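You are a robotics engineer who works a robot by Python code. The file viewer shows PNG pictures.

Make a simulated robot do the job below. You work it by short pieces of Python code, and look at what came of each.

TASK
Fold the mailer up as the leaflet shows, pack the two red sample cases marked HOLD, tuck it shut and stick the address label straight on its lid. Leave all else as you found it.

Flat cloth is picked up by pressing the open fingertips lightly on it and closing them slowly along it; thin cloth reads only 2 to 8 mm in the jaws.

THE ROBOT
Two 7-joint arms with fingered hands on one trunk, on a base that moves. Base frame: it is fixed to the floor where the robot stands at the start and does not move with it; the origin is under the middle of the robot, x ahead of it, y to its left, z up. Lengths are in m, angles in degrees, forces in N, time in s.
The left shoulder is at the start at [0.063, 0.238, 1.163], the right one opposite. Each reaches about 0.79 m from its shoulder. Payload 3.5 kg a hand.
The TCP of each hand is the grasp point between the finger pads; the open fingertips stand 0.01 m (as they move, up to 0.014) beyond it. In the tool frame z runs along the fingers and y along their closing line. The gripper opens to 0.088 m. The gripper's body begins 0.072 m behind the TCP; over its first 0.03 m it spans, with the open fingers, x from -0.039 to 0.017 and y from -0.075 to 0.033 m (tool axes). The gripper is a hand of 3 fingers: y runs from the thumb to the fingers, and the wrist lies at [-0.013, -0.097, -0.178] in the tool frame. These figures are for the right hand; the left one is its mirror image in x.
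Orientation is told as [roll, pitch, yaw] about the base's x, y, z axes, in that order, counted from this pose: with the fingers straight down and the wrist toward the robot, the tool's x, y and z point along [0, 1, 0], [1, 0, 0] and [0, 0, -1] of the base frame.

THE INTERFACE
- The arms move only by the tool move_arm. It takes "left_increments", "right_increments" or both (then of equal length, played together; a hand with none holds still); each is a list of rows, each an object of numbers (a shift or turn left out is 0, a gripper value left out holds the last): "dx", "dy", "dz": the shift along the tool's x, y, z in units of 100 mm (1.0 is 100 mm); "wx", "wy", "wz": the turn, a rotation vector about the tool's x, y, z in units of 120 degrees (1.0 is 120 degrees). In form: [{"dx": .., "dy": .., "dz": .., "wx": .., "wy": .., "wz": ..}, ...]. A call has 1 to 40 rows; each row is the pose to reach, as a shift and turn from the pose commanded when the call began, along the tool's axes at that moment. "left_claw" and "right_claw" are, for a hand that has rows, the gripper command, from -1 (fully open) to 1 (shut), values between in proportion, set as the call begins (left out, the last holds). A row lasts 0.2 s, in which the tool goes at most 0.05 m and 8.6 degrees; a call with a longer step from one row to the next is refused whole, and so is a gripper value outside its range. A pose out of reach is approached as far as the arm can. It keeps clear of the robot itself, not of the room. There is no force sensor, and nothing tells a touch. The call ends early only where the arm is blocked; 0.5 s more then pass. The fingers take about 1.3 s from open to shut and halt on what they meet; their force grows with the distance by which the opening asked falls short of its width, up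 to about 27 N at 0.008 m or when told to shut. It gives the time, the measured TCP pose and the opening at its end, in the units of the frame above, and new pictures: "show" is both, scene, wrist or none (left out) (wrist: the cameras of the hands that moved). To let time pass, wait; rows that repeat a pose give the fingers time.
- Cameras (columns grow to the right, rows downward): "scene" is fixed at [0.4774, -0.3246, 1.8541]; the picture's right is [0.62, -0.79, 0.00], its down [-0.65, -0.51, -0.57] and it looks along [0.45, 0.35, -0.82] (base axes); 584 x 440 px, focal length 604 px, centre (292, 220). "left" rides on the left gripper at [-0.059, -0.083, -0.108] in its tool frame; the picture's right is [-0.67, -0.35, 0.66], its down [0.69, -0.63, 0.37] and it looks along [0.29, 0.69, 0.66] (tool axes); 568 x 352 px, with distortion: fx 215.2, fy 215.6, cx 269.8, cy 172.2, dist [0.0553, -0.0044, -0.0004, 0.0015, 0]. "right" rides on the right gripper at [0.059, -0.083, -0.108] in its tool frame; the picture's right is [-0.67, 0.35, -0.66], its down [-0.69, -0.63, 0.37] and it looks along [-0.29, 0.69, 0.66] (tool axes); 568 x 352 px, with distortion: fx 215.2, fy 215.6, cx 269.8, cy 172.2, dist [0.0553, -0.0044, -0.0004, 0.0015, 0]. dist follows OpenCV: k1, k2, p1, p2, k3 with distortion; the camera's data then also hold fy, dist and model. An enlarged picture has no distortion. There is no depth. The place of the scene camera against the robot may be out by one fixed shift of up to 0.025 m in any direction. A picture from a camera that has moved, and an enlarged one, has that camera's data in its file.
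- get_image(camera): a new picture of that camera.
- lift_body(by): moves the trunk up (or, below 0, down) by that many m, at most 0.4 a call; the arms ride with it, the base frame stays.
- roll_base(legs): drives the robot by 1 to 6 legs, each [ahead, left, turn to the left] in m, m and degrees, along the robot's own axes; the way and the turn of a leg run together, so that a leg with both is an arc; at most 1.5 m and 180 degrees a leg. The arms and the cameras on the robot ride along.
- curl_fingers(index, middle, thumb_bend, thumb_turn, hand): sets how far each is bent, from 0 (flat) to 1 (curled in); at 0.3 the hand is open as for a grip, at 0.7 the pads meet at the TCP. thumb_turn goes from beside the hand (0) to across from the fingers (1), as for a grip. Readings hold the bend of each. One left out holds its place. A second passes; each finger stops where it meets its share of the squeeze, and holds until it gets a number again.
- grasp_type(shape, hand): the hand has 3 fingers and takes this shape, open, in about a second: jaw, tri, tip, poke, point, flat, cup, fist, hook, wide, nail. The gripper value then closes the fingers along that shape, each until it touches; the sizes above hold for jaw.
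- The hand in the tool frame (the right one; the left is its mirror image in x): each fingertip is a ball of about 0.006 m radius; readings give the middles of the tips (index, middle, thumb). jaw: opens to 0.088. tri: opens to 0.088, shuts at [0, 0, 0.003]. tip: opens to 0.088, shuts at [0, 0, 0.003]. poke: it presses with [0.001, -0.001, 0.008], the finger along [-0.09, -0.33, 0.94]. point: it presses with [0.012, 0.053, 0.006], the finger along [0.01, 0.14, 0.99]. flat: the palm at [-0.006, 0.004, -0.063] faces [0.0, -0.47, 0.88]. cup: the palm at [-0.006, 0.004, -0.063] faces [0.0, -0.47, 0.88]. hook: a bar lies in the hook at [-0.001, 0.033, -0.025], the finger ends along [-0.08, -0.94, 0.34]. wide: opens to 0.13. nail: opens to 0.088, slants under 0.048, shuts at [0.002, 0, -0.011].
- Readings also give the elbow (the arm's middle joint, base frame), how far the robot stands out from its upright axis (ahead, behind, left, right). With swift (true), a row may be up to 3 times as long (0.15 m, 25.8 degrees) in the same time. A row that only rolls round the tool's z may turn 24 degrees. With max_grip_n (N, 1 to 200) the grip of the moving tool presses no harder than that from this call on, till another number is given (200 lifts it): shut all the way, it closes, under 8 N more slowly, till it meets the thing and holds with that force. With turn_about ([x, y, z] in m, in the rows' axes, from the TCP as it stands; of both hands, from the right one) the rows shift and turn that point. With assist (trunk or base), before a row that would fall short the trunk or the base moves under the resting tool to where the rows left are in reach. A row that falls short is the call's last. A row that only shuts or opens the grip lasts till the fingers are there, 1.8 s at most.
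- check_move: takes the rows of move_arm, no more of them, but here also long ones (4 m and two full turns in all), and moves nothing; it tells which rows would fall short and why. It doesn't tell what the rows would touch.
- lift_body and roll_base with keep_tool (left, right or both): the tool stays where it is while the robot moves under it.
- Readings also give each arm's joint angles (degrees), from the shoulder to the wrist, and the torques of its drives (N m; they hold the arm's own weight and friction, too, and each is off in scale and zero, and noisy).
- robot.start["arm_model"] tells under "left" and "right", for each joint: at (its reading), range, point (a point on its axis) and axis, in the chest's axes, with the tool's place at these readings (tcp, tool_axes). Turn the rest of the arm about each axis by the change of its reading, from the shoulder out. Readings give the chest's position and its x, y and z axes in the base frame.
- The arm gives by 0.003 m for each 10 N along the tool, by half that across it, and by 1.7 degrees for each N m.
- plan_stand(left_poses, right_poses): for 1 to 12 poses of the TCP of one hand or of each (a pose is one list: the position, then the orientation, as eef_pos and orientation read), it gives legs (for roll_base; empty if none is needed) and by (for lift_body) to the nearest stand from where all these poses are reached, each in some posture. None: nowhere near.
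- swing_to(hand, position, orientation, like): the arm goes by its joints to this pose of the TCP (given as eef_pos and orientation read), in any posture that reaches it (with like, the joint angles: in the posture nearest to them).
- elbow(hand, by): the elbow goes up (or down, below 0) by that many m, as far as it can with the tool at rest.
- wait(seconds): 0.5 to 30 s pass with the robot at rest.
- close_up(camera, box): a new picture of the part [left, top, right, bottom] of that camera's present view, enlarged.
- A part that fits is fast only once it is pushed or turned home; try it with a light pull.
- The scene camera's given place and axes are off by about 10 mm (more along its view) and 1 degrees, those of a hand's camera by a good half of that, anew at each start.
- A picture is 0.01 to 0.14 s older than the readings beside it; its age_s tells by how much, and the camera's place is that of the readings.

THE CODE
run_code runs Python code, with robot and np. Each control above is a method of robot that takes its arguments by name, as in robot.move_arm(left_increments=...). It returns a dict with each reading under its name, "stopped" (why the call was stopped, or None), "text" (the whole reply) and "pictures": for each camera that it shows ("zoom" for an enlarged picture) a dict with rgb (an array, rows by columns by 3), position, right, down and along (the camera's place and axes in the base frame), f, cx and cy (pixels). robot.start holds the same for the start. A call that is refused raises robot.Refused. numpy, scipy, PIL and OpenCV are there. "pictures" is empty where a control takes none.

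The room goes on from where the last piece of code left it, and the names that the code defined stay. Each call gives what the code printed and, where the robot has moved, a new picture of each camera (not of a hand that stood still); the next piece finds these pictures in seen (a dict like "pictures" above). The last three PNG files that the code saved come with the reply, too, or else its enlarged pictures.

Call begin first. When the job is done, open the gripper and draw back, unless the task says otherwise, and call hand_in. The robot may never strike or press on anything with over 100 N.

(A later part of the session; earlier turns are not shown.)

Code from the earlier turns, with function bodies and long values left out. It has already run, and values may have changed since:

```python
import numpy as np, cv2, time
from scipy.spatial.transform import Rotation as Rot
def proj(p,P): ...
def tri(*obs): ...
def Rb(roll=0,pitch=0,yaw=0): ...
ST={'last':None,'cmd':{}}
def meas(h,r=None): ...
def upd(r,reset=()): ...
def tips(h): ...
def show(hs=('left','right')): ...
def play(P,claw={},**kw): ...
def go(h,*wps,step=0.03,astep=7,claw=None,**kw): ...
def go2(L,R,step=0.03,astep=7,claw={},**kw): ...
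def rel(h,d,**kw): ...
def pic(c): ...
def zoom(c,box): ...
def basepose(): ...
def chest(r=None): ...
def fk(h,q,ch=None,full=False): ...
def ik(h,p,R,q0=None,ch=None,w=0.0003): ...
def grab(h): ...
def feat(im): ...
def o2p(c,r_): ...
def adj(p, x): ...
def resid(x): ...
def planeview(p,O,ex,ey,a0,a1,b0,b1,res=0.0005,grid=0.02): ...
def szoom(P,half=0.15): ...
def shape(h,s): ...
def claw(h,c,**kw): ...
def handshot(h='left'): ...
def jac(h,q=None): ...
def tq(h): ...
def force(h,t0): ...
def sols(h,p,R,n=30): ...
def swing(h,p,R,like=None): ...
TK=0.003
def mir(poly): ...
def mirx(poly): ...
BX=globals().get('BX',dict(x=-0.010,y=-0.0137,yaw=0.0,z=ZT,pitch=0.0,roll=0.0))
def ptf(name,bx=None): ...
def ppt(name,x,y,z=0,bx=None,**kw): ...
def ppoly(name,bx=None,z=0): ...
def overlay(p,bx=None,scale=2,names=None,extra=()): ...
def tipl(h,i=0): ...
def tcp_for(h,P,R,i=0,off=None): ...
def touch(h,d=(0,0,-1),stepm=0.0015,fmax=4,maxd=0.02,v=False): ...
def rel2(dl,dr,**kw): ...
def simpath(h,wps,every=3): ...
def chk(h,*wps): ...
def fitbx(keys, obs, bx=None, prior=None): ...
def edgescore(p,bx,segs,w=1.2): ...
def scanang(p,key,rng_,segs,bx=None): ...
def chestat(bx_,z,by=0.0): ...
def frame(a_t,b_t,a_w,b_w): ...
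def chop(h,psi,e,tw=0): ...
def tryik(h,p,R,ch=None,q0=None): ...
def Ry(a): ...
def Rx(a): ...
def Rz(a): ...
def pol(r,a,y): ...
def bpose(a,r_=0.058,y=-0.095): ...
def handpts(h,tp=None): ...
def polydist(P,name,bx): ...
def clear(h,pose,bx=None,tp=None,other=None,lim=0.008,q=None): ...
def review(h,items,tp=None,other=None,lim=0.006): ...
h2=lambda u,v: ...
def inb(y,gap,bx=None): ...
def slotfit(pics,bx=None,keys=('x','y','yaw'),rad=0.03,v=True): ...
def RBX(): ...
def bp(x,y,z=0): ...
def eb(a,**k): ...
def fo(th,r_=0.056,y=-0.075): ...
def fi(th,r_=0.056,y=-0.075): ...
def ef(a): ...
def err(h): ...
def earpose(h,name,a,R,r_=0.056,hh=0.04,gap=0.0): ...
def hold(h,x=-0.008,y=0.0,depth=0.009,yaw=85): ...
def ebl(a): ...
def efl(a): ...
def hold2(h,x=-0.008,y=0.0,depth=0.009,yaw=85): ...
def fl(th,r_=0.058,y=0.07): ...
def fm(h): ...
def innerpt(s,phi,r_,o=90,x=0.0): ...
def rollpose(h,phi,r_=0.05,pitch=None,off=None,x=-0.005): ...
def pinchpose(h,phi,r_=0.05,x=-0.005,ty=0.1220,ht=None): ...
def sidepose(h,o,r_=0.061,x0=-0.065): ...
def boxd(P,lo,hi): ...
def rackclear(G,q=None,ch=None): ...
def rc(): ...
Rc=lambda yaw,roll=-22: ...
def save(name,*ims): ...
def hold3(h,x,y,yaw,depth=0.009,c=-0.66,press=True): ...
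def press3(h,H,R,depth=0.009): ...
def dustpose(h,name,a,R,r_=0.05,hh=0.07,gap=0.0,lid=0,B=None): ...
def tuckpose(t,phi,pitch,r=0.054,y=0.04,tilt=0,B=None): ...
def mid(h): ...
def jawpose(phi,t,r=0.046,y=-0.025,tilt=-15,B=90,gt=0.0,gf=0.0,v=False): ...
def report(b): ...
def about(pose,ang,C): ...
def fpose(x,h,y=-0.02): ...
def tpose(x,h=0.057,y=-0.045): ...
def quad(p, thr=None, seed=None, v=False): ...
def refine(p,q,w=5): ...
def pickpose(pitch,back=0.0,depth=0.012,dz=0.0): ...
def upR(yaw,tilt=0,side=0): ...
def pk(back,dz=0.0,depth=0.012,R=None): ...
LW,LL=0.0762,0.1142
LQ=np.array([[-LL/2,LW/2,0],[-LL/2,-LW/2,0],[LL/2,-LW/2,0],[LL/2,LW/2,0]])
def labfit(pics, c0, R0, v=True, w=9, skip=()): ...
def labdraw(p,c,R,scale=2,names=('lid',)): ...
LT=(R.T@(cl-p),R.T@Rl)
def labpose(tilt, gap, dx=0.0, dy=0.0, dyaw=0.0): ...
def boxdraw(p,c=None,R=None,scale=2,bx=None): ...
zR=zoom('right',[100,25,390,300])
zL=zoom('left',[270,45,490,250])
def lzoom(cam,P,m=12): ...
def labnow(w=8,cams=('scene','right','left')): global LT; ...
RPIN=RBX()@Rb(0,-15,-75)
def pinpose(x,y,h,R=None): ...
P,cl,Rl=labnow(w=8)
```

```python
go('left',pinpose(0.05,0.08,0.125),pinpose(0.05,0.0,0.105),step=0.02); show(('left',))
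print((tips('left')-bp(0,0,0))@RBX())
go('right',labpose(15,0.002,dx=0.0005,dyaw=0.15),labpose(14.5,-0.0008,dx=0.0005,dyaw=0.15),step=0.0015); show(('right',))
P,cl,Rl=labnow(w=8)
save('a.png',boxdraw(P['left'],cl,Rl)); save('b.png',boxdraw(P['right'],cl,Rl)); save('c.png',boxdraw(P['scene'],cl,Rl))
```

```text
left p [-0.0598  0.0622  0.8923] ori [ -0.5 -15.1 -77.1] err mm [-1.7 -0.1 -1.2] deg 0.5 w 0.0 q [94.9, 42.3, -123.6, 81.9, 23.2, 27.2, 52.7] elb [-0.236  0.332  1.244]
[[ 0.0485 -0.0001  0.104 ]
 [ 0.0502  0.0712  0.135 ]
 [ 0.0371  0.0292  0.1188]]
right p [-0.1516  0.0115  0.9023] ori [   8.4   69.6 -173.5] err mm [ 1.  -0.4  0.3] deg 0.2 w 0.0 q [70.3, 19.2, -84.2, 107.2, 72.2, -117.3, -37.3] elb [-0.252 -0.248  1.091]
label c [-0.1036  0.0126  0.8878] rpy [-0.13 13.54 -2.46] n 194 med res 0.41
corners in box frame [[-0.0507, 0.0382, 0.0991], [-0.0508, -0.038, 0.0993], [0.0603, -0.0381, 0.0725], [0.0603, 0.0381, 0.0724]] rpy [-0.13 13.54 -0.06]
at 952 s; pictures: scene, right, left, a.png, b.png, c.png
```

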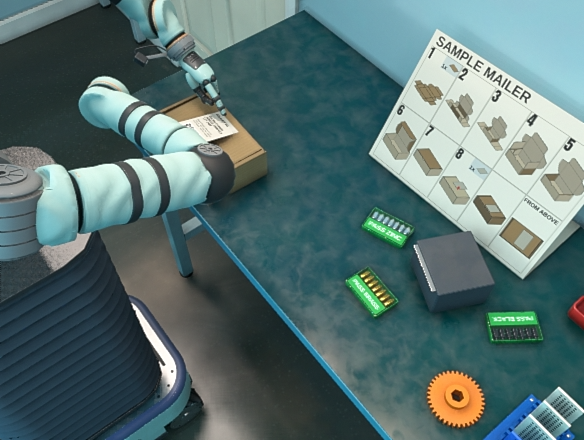

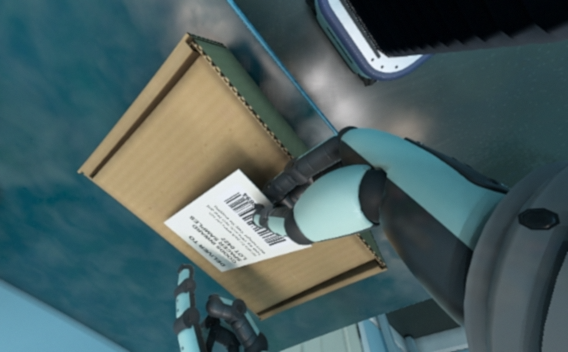

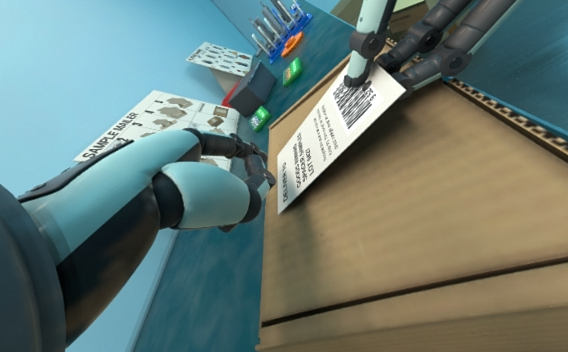

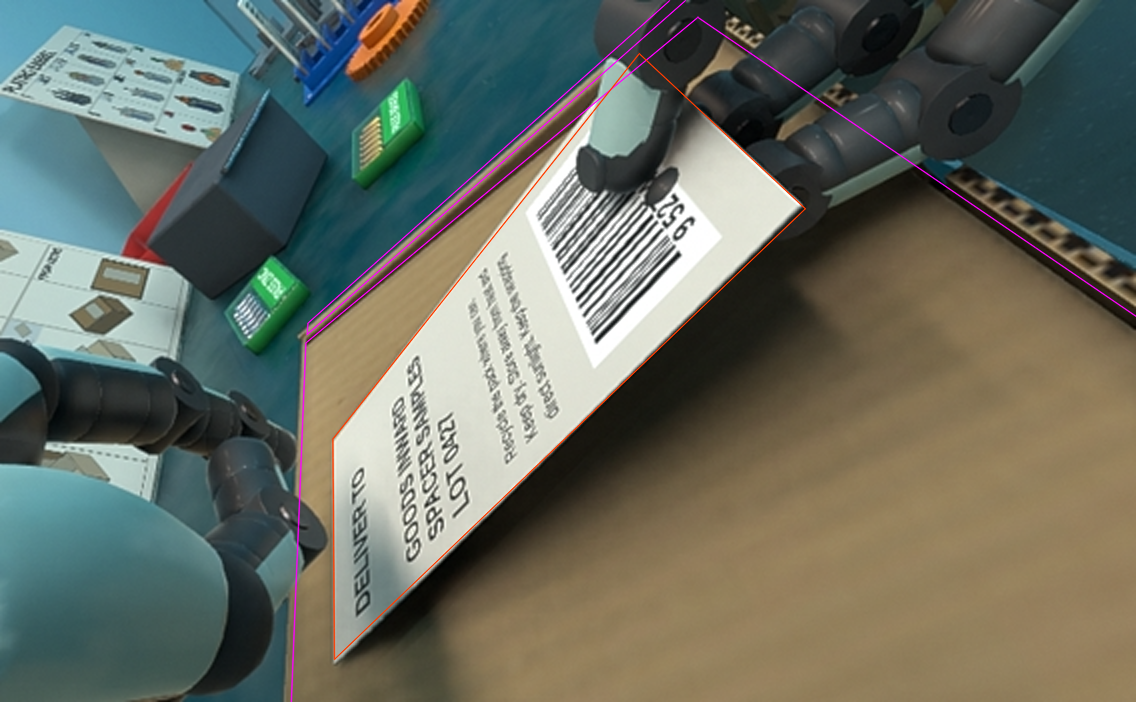

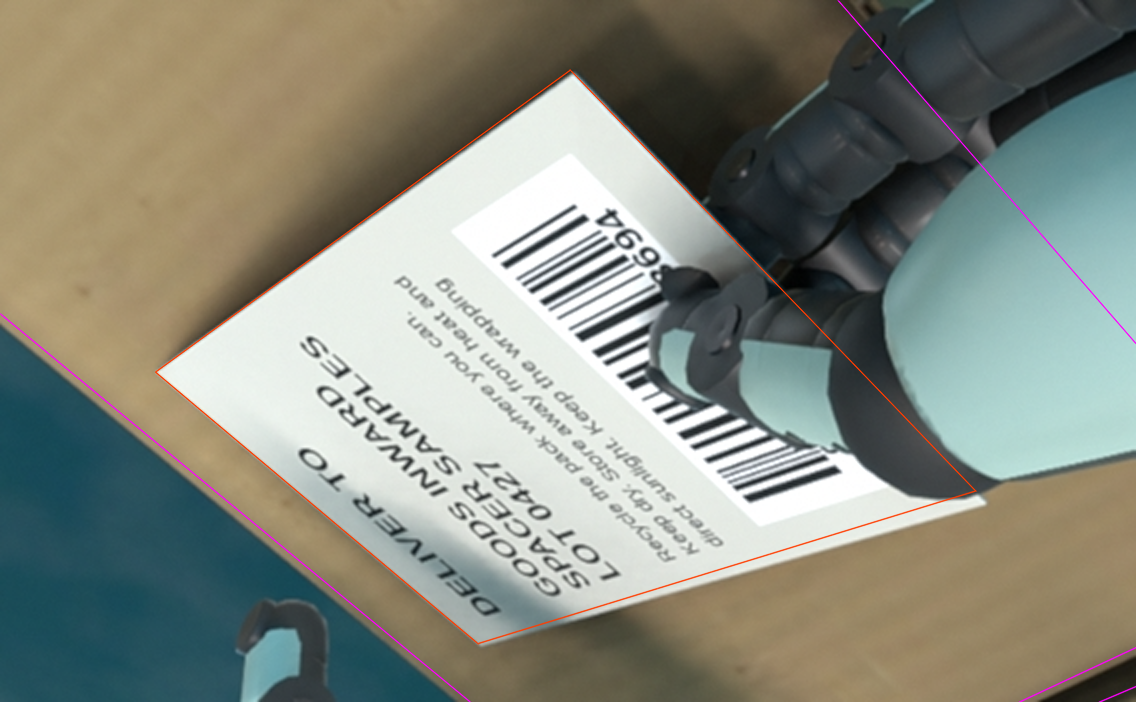

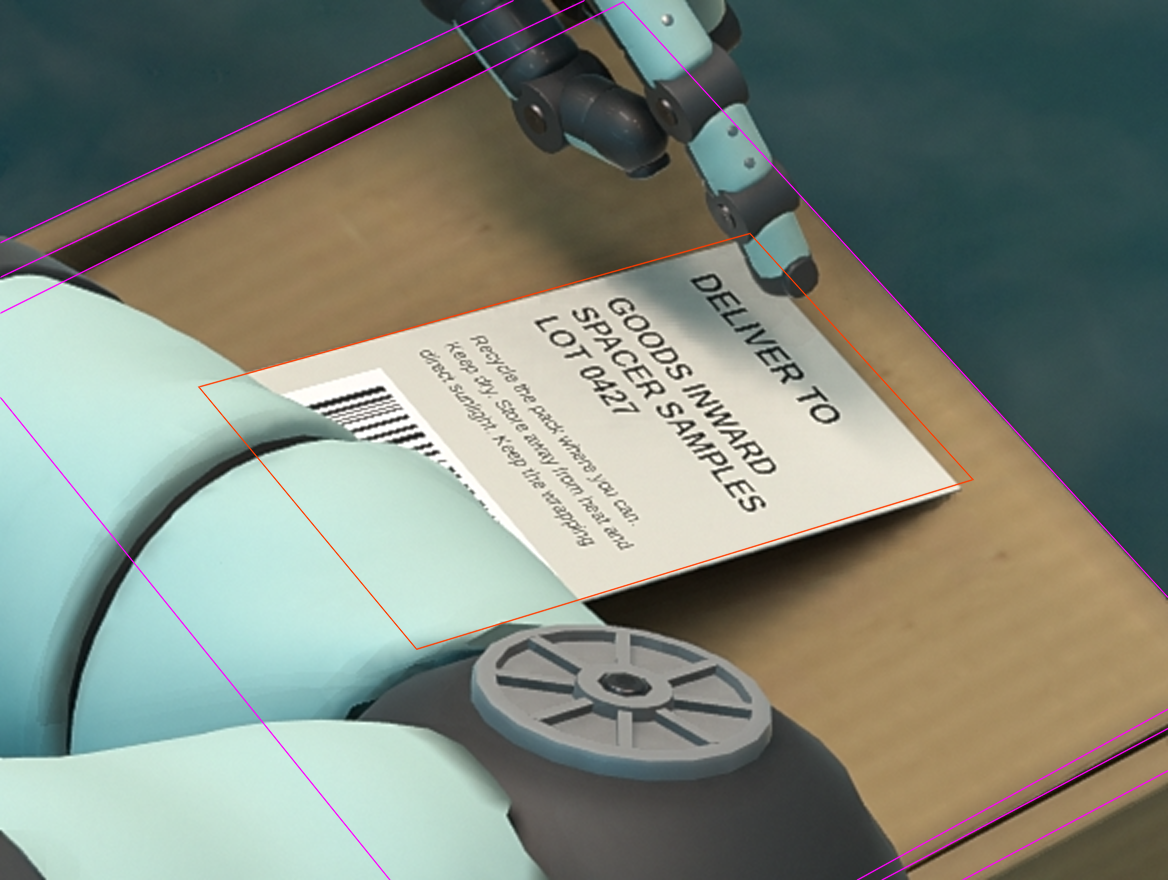

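```python
go('left',pinpose(0.050,0.0,0.088),step=0.006); rel('left',[0,0,0]); tl0=tq('left')
PP=ST['cmd']['left']
for dz in(-0.004,-0.006,-0.008,-0.0095):
    go('left',(PP[0]+[0,0,dz],PP[1]),step=0.002); F=force('left',tl0)
    print(dz,((tips('left')[0]-bp(0,0,0))@RBX()).round(4),(meas('left')[0]-ST['cmd']['left'][0]).round(4),F.round(1),tipl('left'))
    if F[2]>3.5: break
P,cl,Rl=labnow(w=6)
save('a.png',boxdraw(P['left'],cl,Rl)); save('b.png',boxdraw(P['right'],cl,Rl)); save('c.png',boxdraw(P['scene'],cl,Rl))
```

```text
-0.004 [0.0485 0.0012 0.0816] [-0.0017  0.0013 -0.0026] [-0.3 -0.5 -0. ] [-0.0116  0.0521  0.    ]
-0.006 [ 0.0494 -0.0009  0.0813] [ 0.     -0.0004 -0.001 ] [-2.9  2.5  3.5] [-0.0126  0.0525  0.    ]
label c [-0.1045  0.0126  0.888 ] rpy [-0.42 14.15 -2.26] n 144 med res 0.40
corners in box frame [[-0.0517, 0.0381, 0.0997], [-0.0513, -0.0381, 0.1002], [0.0594, -0.0379, 0.0723], [0.0591, 0.0383, 0.0718]] rpy [-0.42 14.15  0.13]
at 955 s; pictures: scene, left, a.png, b.png, c.png
```

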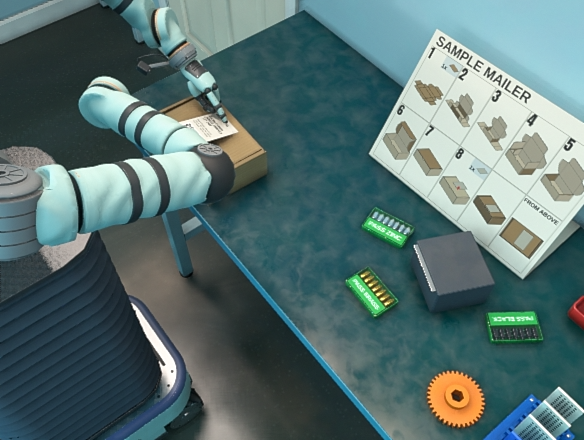

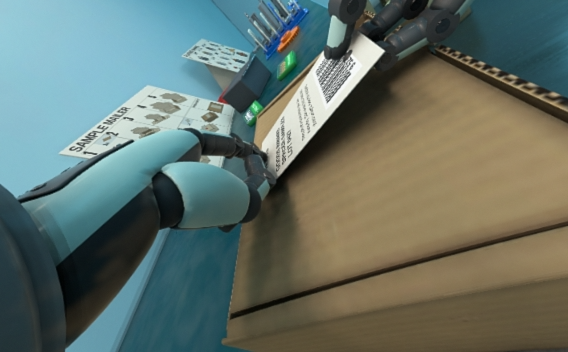

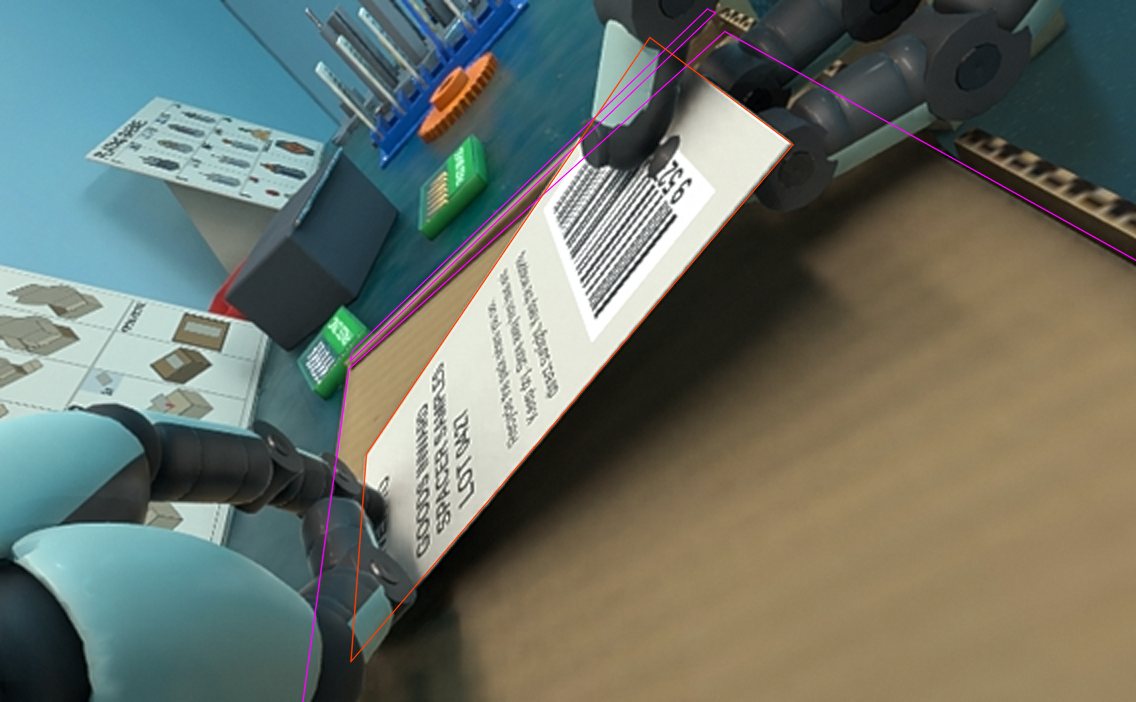

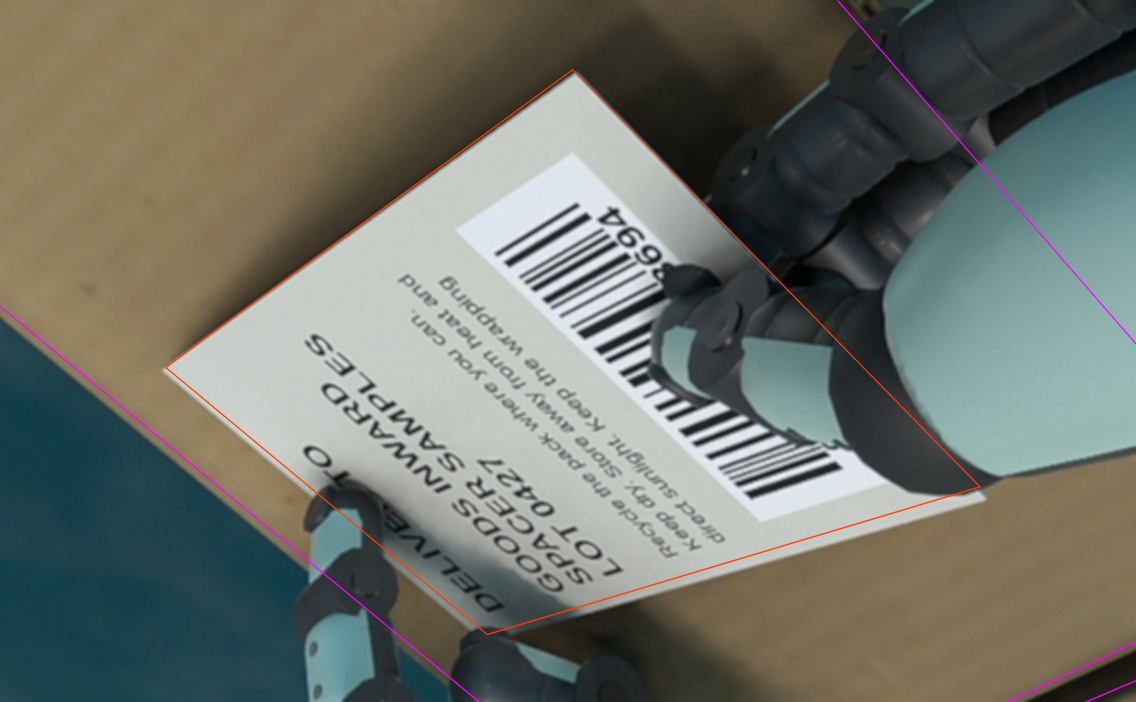

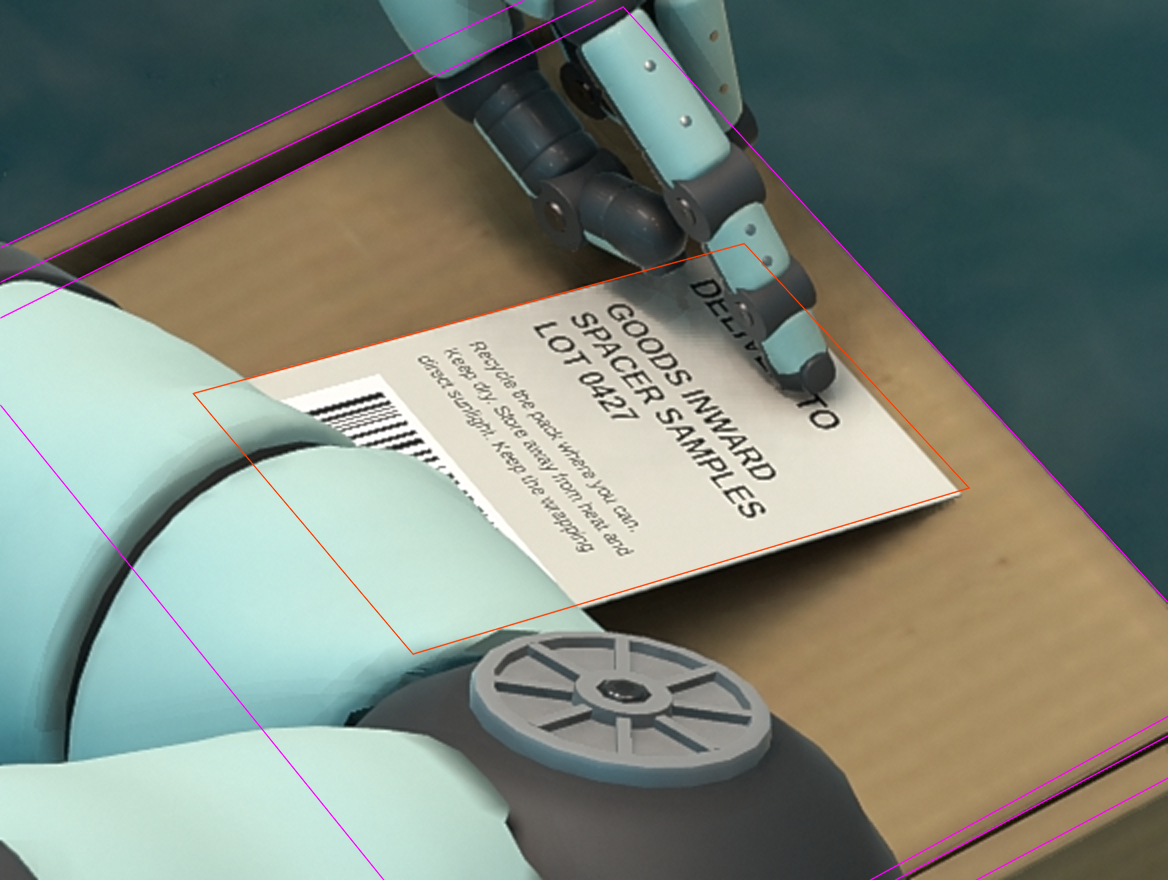

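```python
go('left',(PP[0]+[0,0,-0.008],PP[1]),step=0.002); print(force('left',tl0).round(1),((tips('left')[0]-bp(0,0,0))@RBX()).round(4))
claw('right',0.75); print(ST['last']['right_fingertips'],((tips('right')-bp(0,0,0))@RBX()).round(4))
go('left',(PP[0]+[0,0,-0.009],PP[1]),step=0.002); print(force('left',tl0).round(1),((tips('left')[0]-bp(0,0,0))@RBX()).round(4))
def labsee(tilt,w=14,cams=('scene','right','left'),E=None):
    Rl=RBX()@Ry(tilt); c=(bp(0.059,0,0.0725) if E is None else E)-Rl@[LL/2,0,0]; Q=LQ@Rl.T+c
    P={k:(szoom(c,0.1) if k=='scene' else lzoom(k,Q,20)) for k in cams}
    c,Rl=labfit(list(P.values()),c,Rl,w=w,skip=('grip',))
    print('corners in box frame',((LQ@Rl.T+c-bp(0,0,0))@RBX()).round(4).tolist(),'rpy',Rot.from_matrix(RBX().T@Rl).as_euler('xyz',degrees=True).round(2))
    return P,c,Rl
P,cl,Rl=labsee(11.5)
save('a.png',boxdraw(P['left'],cl,Rl)); save('b.png',boxdraw(P['right'],cl,Rl)); save('c.png',boxdraw(P['scene'],cl,Rl))
```

```text
[-1.6  1.1  4.8] [ 0.0497 -0.0011  0.0793]
[[0.0053, 0.012, 0.003], [-0.0088, 0.0115, 0.0033], [0.0004, -0.012, 0.0015]] [[-0.0444 -0.0092  0.0884]
 [-0.0442  0.0049  0.088 ]
 [-0.0377 -0.003   0.1112]]
[-1.4 -0.1  5.5] [ 0.05   -0.0009  0.0816]
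label c [-0.1049  0.0126  0.8849] rpy [-0.41 10.68 -2.44] n 156 med res 0.59
corners in box frame [[-0.0527, 0.0382, 0.0932], [-0.0526, -0.038, 0.0938], [0.0596, -0.0381, 0.0726], [0.0595, 0.0381, 0.0721]] rpy [-0.41 10.68 -0.05]
at 957 s; pictures: scene, right, a.png, b.png, c.png
```

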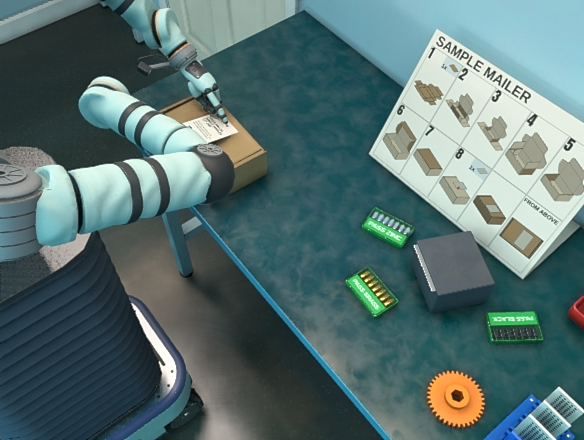

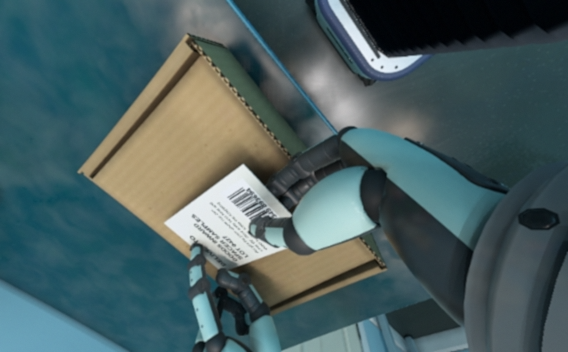

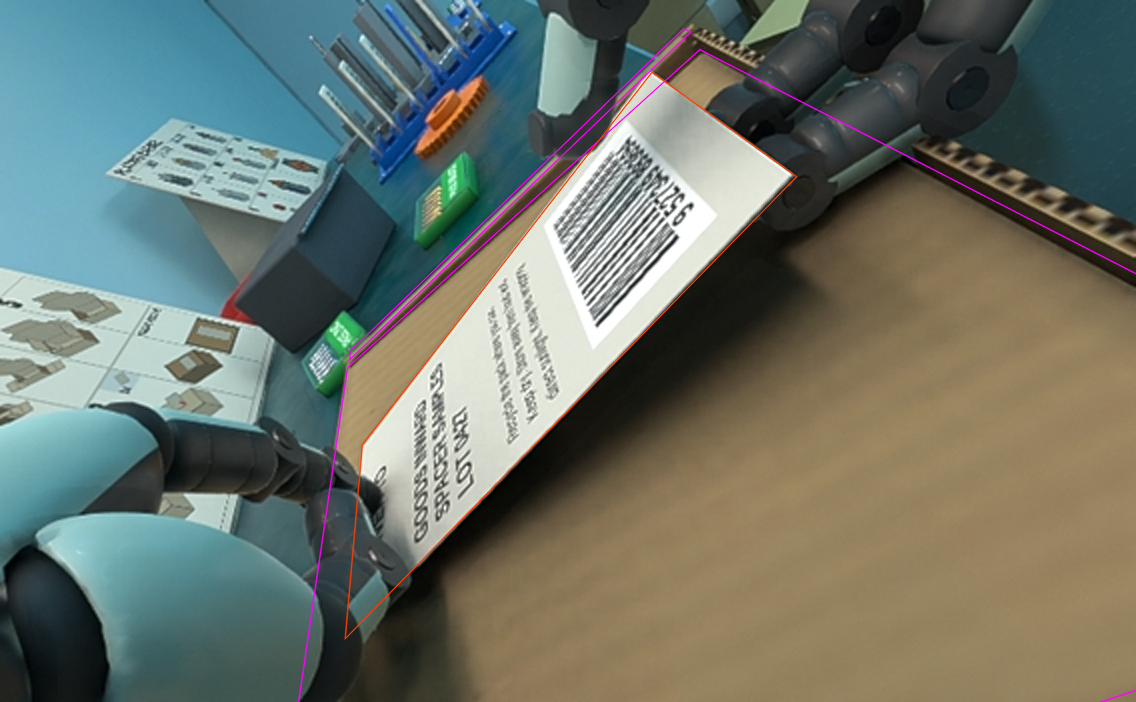

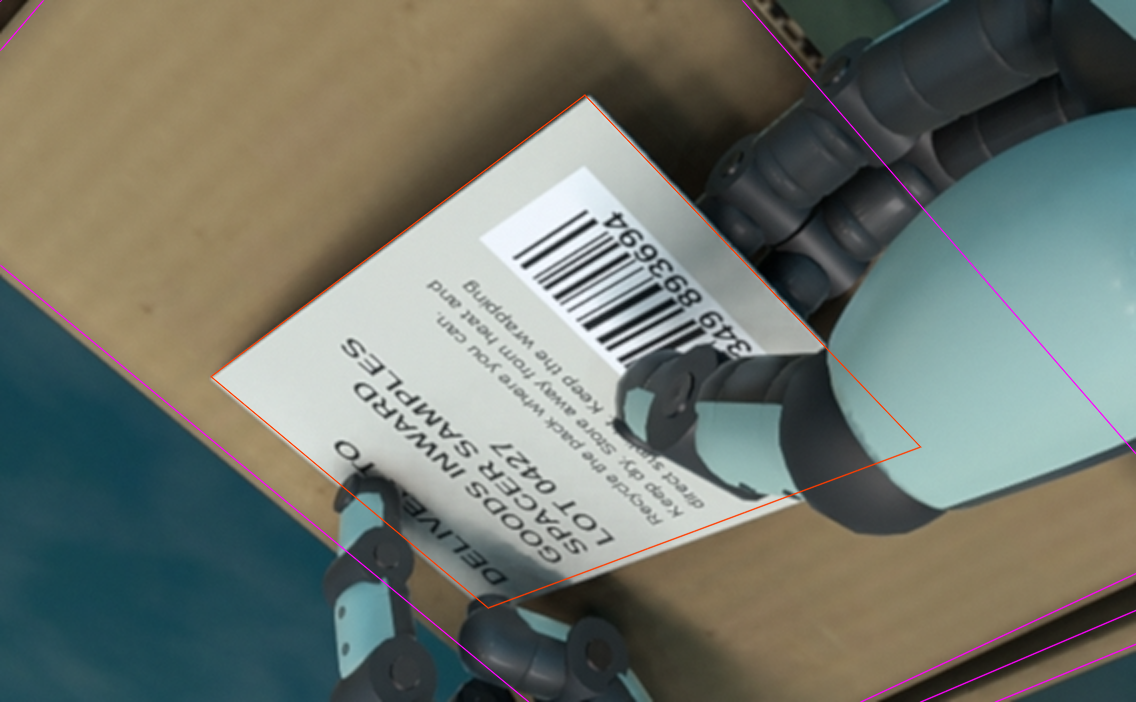

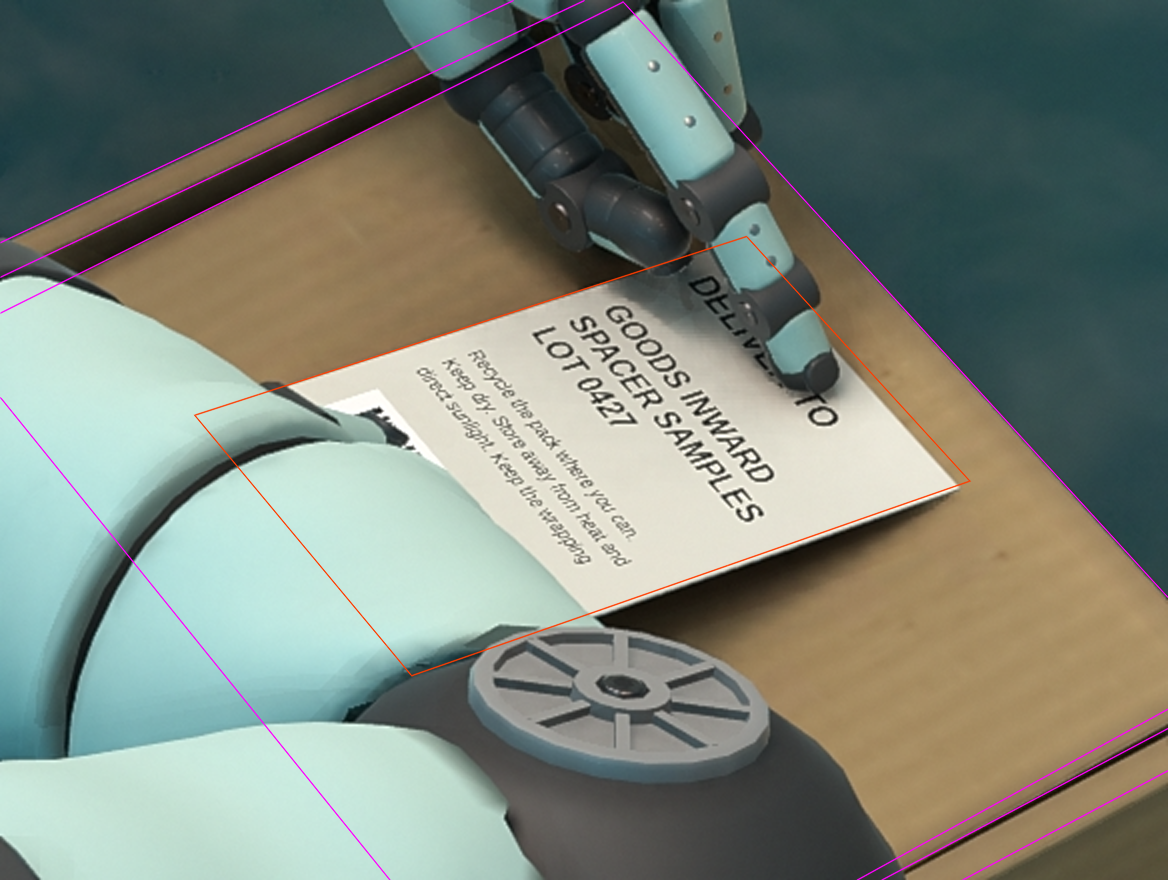

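```python
rel('right',RBX()@[-0.028,0,0.002],step=0.002); show(('right',))
print(force('left',tl0).round(1),((tips('left')[0]-bp(0,0,0))@RBX()).round(4))
P,cl,Rl=labsee(-0.6)
save('a.png',boxdraw(P['left'],cl,Rl)); save('b.png',boxdraw(P['right'],cl,Rl)); save('c.png',boxdraw(P['scene'],cl,Rl))
```

```text
right p [-0.1802  0.0126  0.9034] ori [   8.5   69.8 -173.5] err mm [ 0.3 -0.5 -0.6] deg 0.1 w 0.0127 q [70.4, 18.1, -86.1, 111.6, 75.4, -122.8, -29.7] elb [-0.25  -0.243  1.093]
[-2.6  1.8  3.9] [0.0495 0.0006 0.0784]
label c [-0.1062  0.0136  0.8719] rpy [-0.57 -1.62 -2.04] n 129 med res 0.33
corners in box frame [[-0.0552, 0.0387, 0.0679], [-0.0547, -0.0375, 0.0687], [0.0594, -0.0368, 0.0719], [0.059, 0.0394, 0.0711]] rpy [-0.57 -1.62  0.36]
at 960 s; pictures: scene, right, left, a.png, b.png, c.png
```

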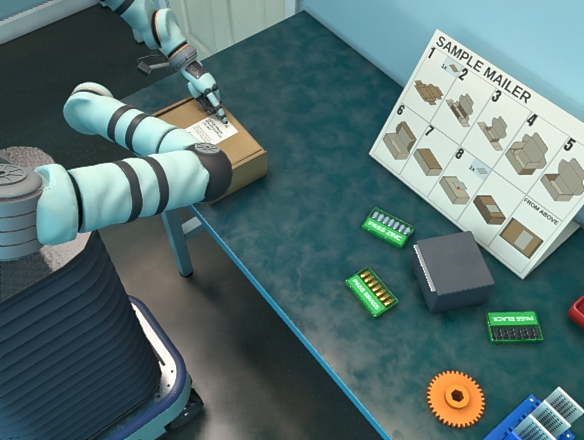

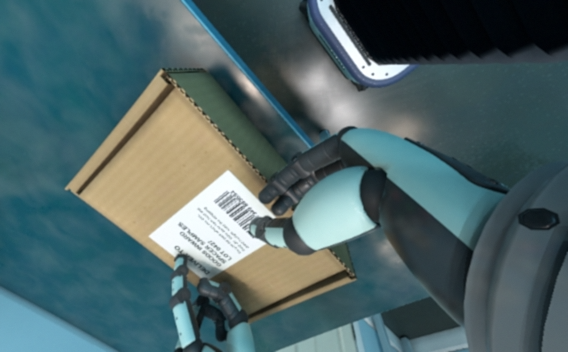

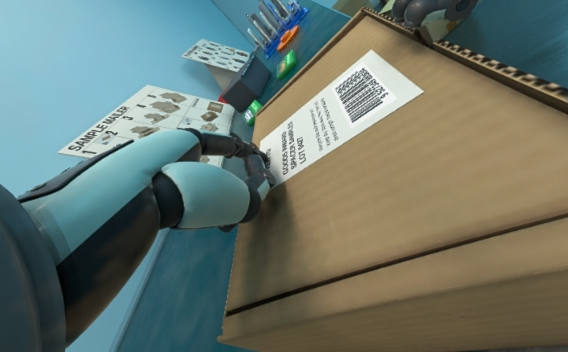

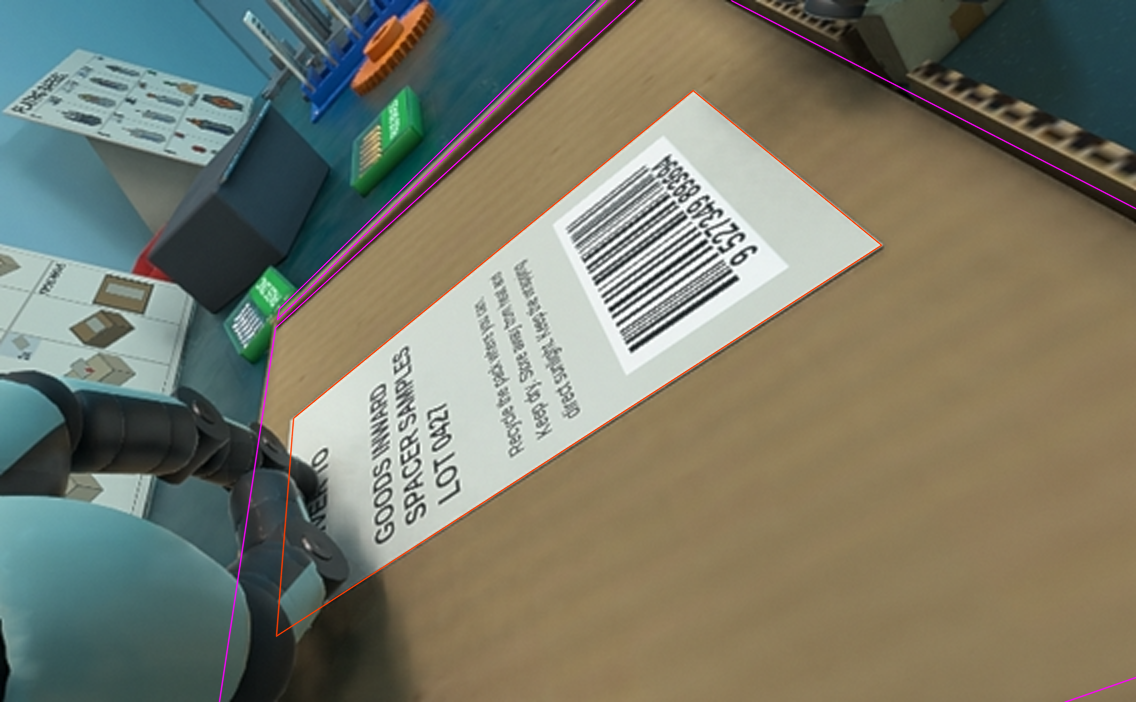

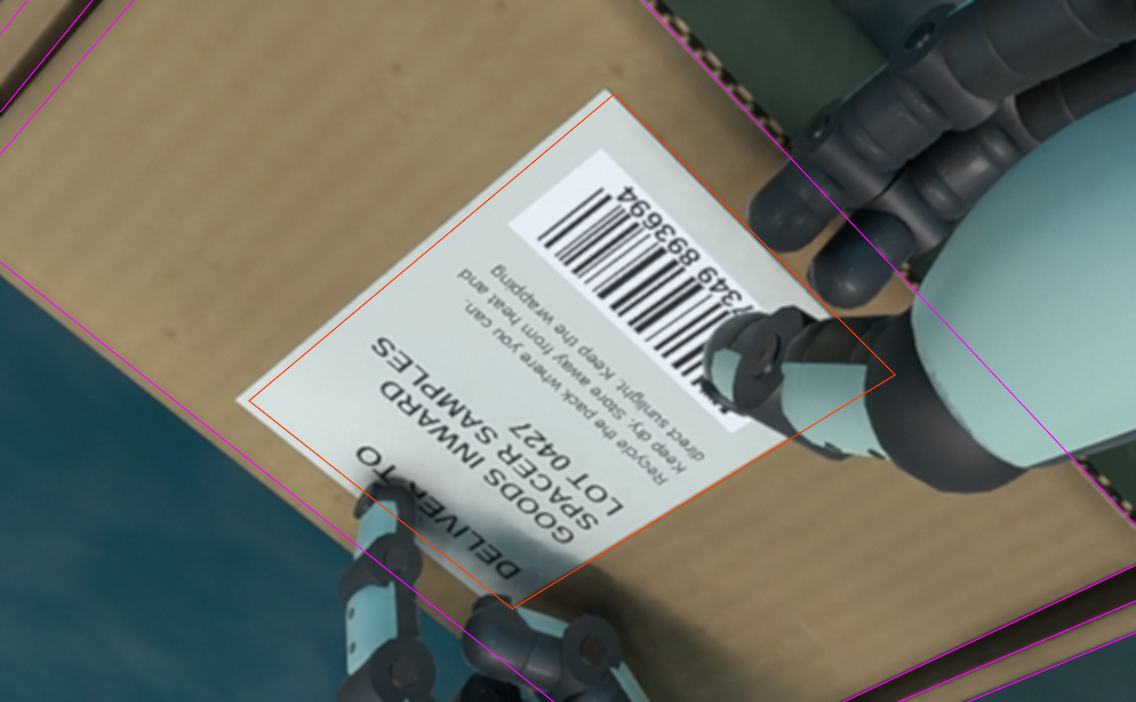

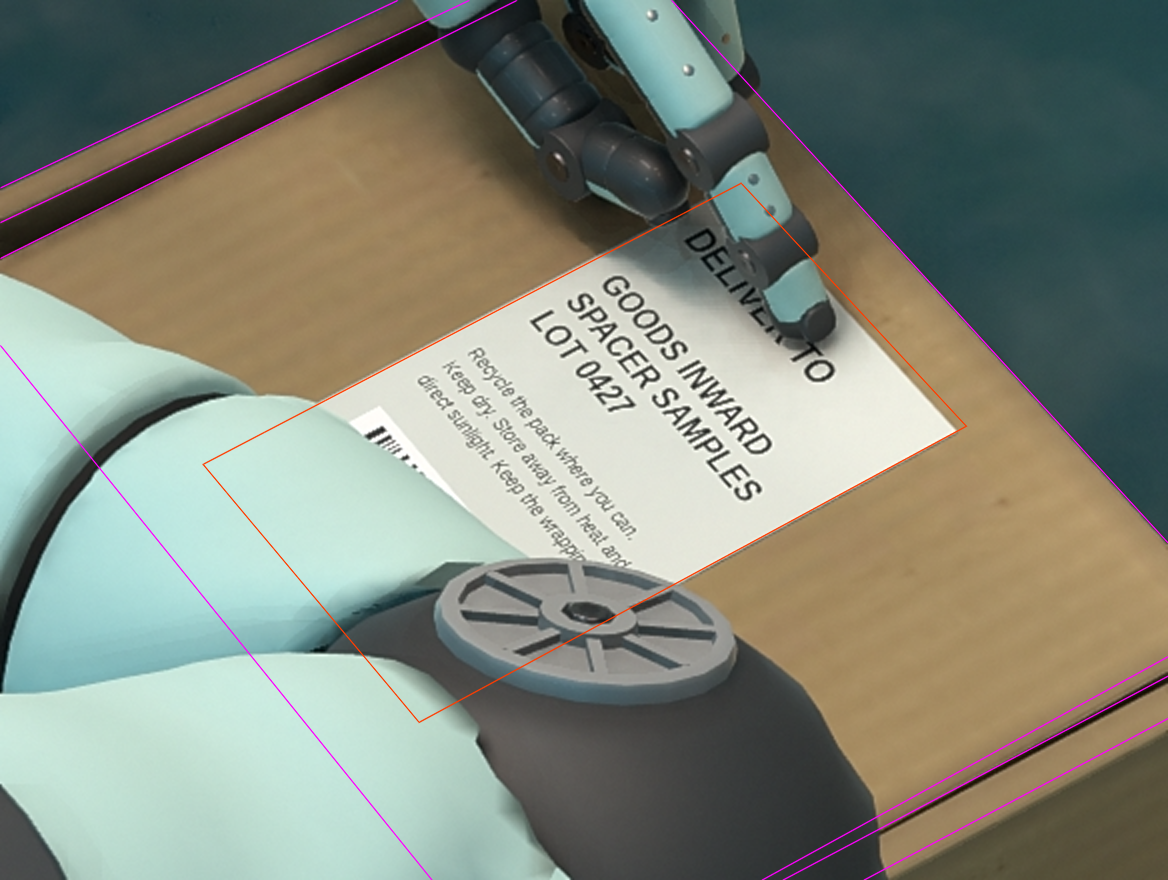

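```python
p,R=ST['cmd']['right']
wps=[(p+[-0.005,0,0.04],R),(np.array([-0.15,-0.12,0.96]),upR(20,20)),(np.array([-0.14,-0.27,0.98]),upR(35,20))]
print(chk('right',*wps)[:80]); go('right',*wps,step=0.02)
def lidh(x): return 0.0703+0.027*x
def dab(x,y,fmax=8):
    h0=lidh(x)+0.0065
    go('left',pinpose(x,y,h0+0.012),step=0.015); go('left',pinpose(x,y,h0+0.005),step=0.007); t0=tq('left'); PP=ST['cmd']['left']
    for dz in(-0.006,-0.008,-0.010,-0.0115):
        go('left',(PP[0]+[0,0,dz],PP[1]),step=0.003); F=force('left',t0)
        if F[2]>fmax: break
    upd(robot.wait(seconds=0.7))
    print((x,y),dz,((tips('left')[0]-bp(0,0,0))@RBX()).round(4),F.round(1))
    go('left',(PP[0]+[0,0,0.008],PP[1]),step=0.006)
go('left',(PP[0]+[0,0,-0.0115],PP[1]),step=0.002); upd(robot.wait(seconds=1)); print(force('left',tl0).round(1))
go('left',(PP[0]+[0,0,0.006],PP[1]),step=0.005)
dab(0.002,0.0)
P,cl,Rl=labsee(-1.5,w=8,cams=('scene','left'))
save('a.png',boxdraw(P['left'],cl,Rl)); save('c.png',boxdraw(P['scene'],cl,Rl))
```

```text
every row is in reach
right fingertips at the last pose, as now bent (base frame
[-2.2  1.1  5.6]
(0.002, 0.0) -0.0115 [ 0.0015 -0.0016  0.0739] [ 1.   0.9 10.4]
label c [-0.108   0.0139  0.8717] rpy [ 0.01 -1.85 -1.97] n 125 med res 0.06
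corners in box frame [[-0.057, 0.0389, 0.0678], [-0.0565, -0.0373, 0.0678], [0.0577, -0.0365, 0.0715], [0.0571, 0.0397, 0.0715]] rpy [ 0.01 -1.85  0.42]
at 975 s; pictures: scene, right, left, a.png, c.png
```

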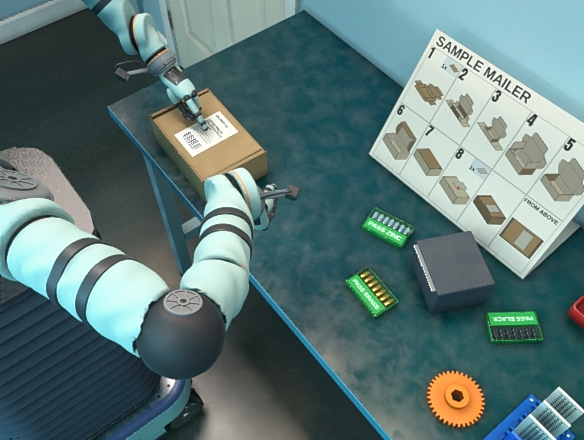

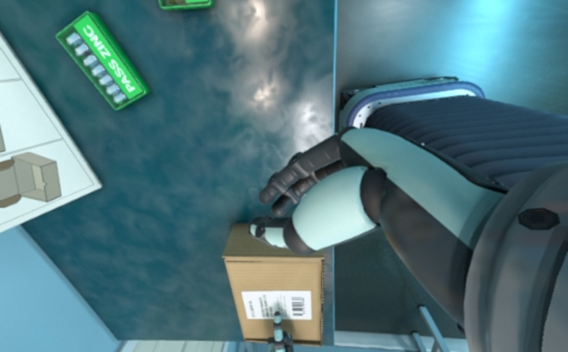

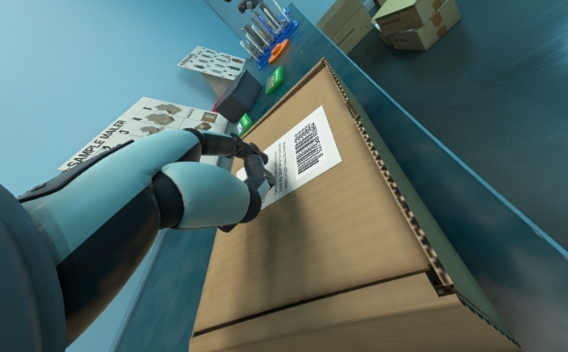

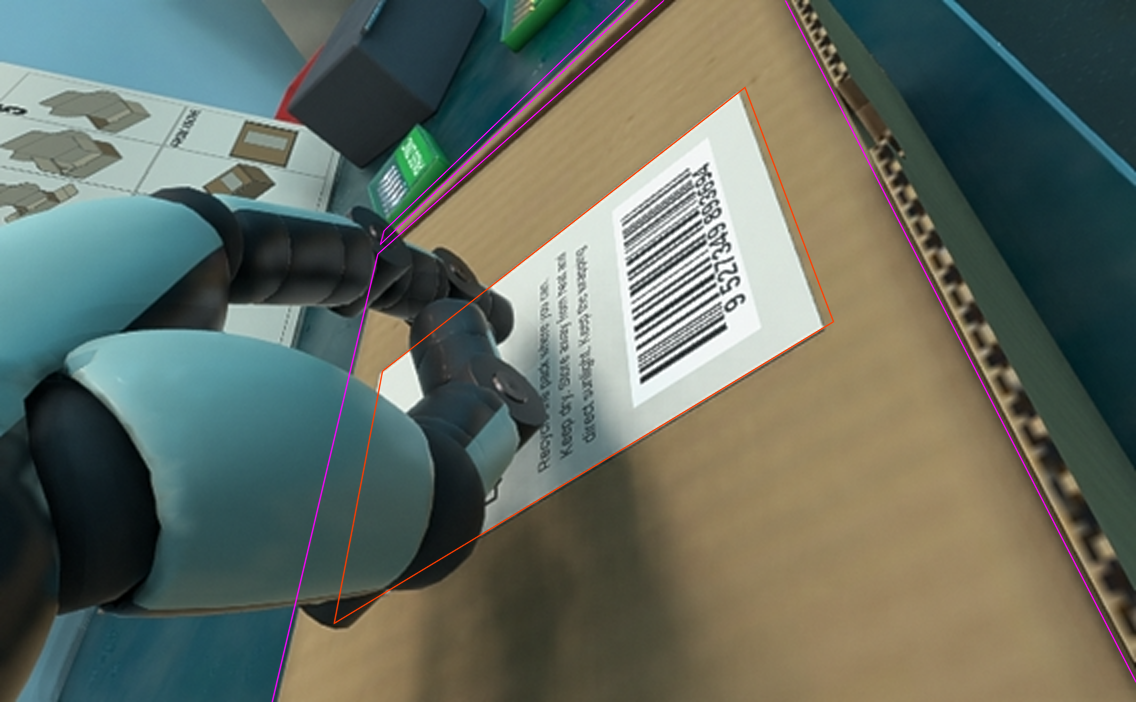

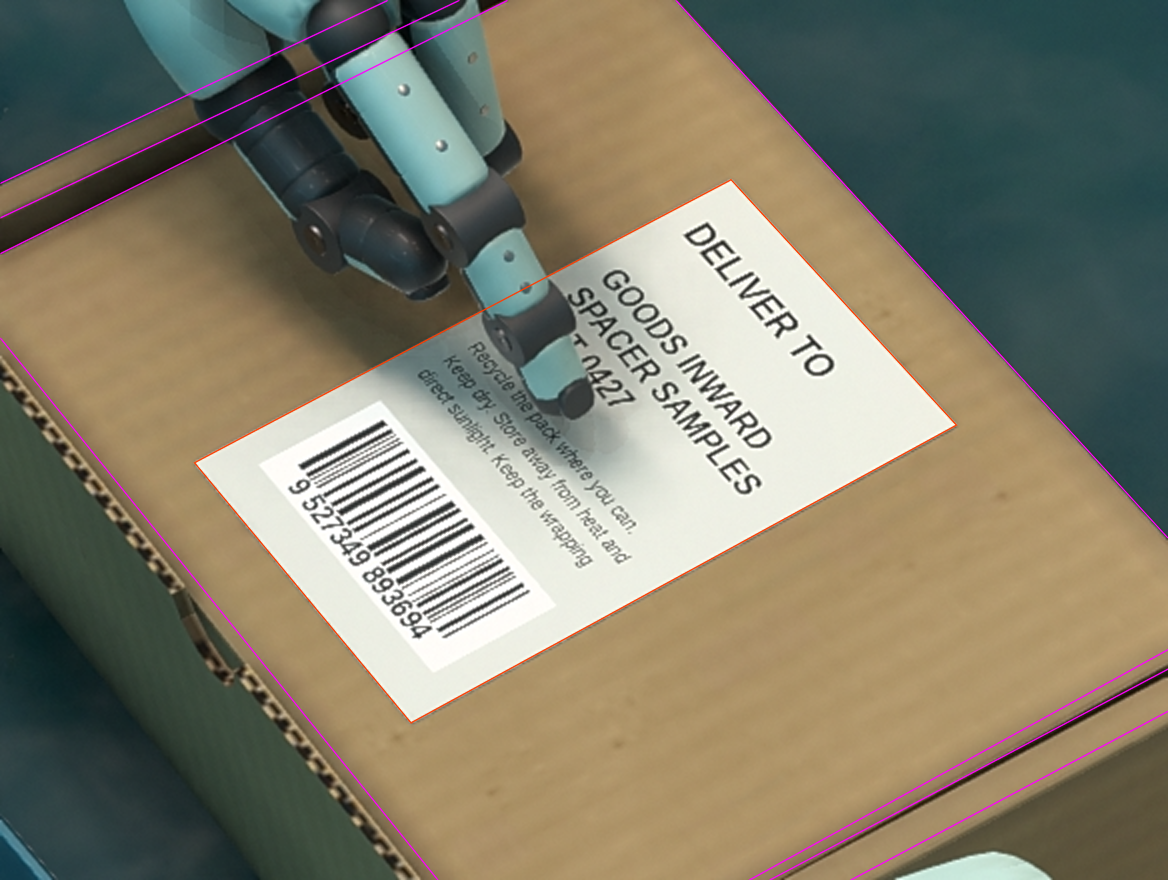

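```python
for x,y in((0.002,-0.026),(0.044,-0.026),(0.044,0.027),(0.002,0.027),(-0.043,0.027),(-0.043,0.0),(-0.043,-0.026)):
    dab(x,y,fmax=7)
show(('left',))
P,cl,Rl=labsee(-1.5,w=8,cams=('scene','left'))
save('c.png',boxdraw(P['scene'],cl,Rl))
```

```text
(0.002, -0.026) -0.01 [ 0.001  -0.0284  0.0753] [-0.7  2.4  8.9]
(0.044, -0.026) -0.008 [ 0.0435 -0.0268  0.0759] [-2.4  1.8  8.6]
(0.044, 0.027) -0.01 [0.0429 0.0254 0.076 ] [1.2 0.1 7.2]
(0.002, 0.027) -0.0115 [0.001  0.0255 0.0744] [ 1.  -1.3  7.9]
(-0.043, 0.027) -0.0115 [-0.0436  0.0263  0.0732] [ 0.8 -0.4 10. ]
(-0.043, 0.0) -0.008 [-0.0439 -0.0002  0.0731] [-1.5  1.   7.6]
(-0.043, -0.026) -0.0115 [-0.0428 -0.0266  0.075 ] [ 1.2 -1.   8.9]
left p [-0.1535  0.0413  0.8765] ori [  0.  -15.  -77.3] err mm [-0.7 -0.6 -0.2] deg 0.1 w 0.0806 q [85.2, 50.8, -111.1, 104.8, 27.6, 2.9, 49.1] elb [-0.259  0.383  1.212]
label c [-0.1081  0.0137  0.8719] rpy [-0.02 -1.79 -1.91] n 117 med res 0.09
corners in box frame [[-0.0571, 0.0386, 0.0681], [-0.0565, -0.0376, 0.0681], [0.0576, -0.0366, 0.0717], [0.057, 0.0396, 0.0716]] rpy [-0.02 -1.79  0.48]
at 1014 s; pictures: scene, left, c.png
```

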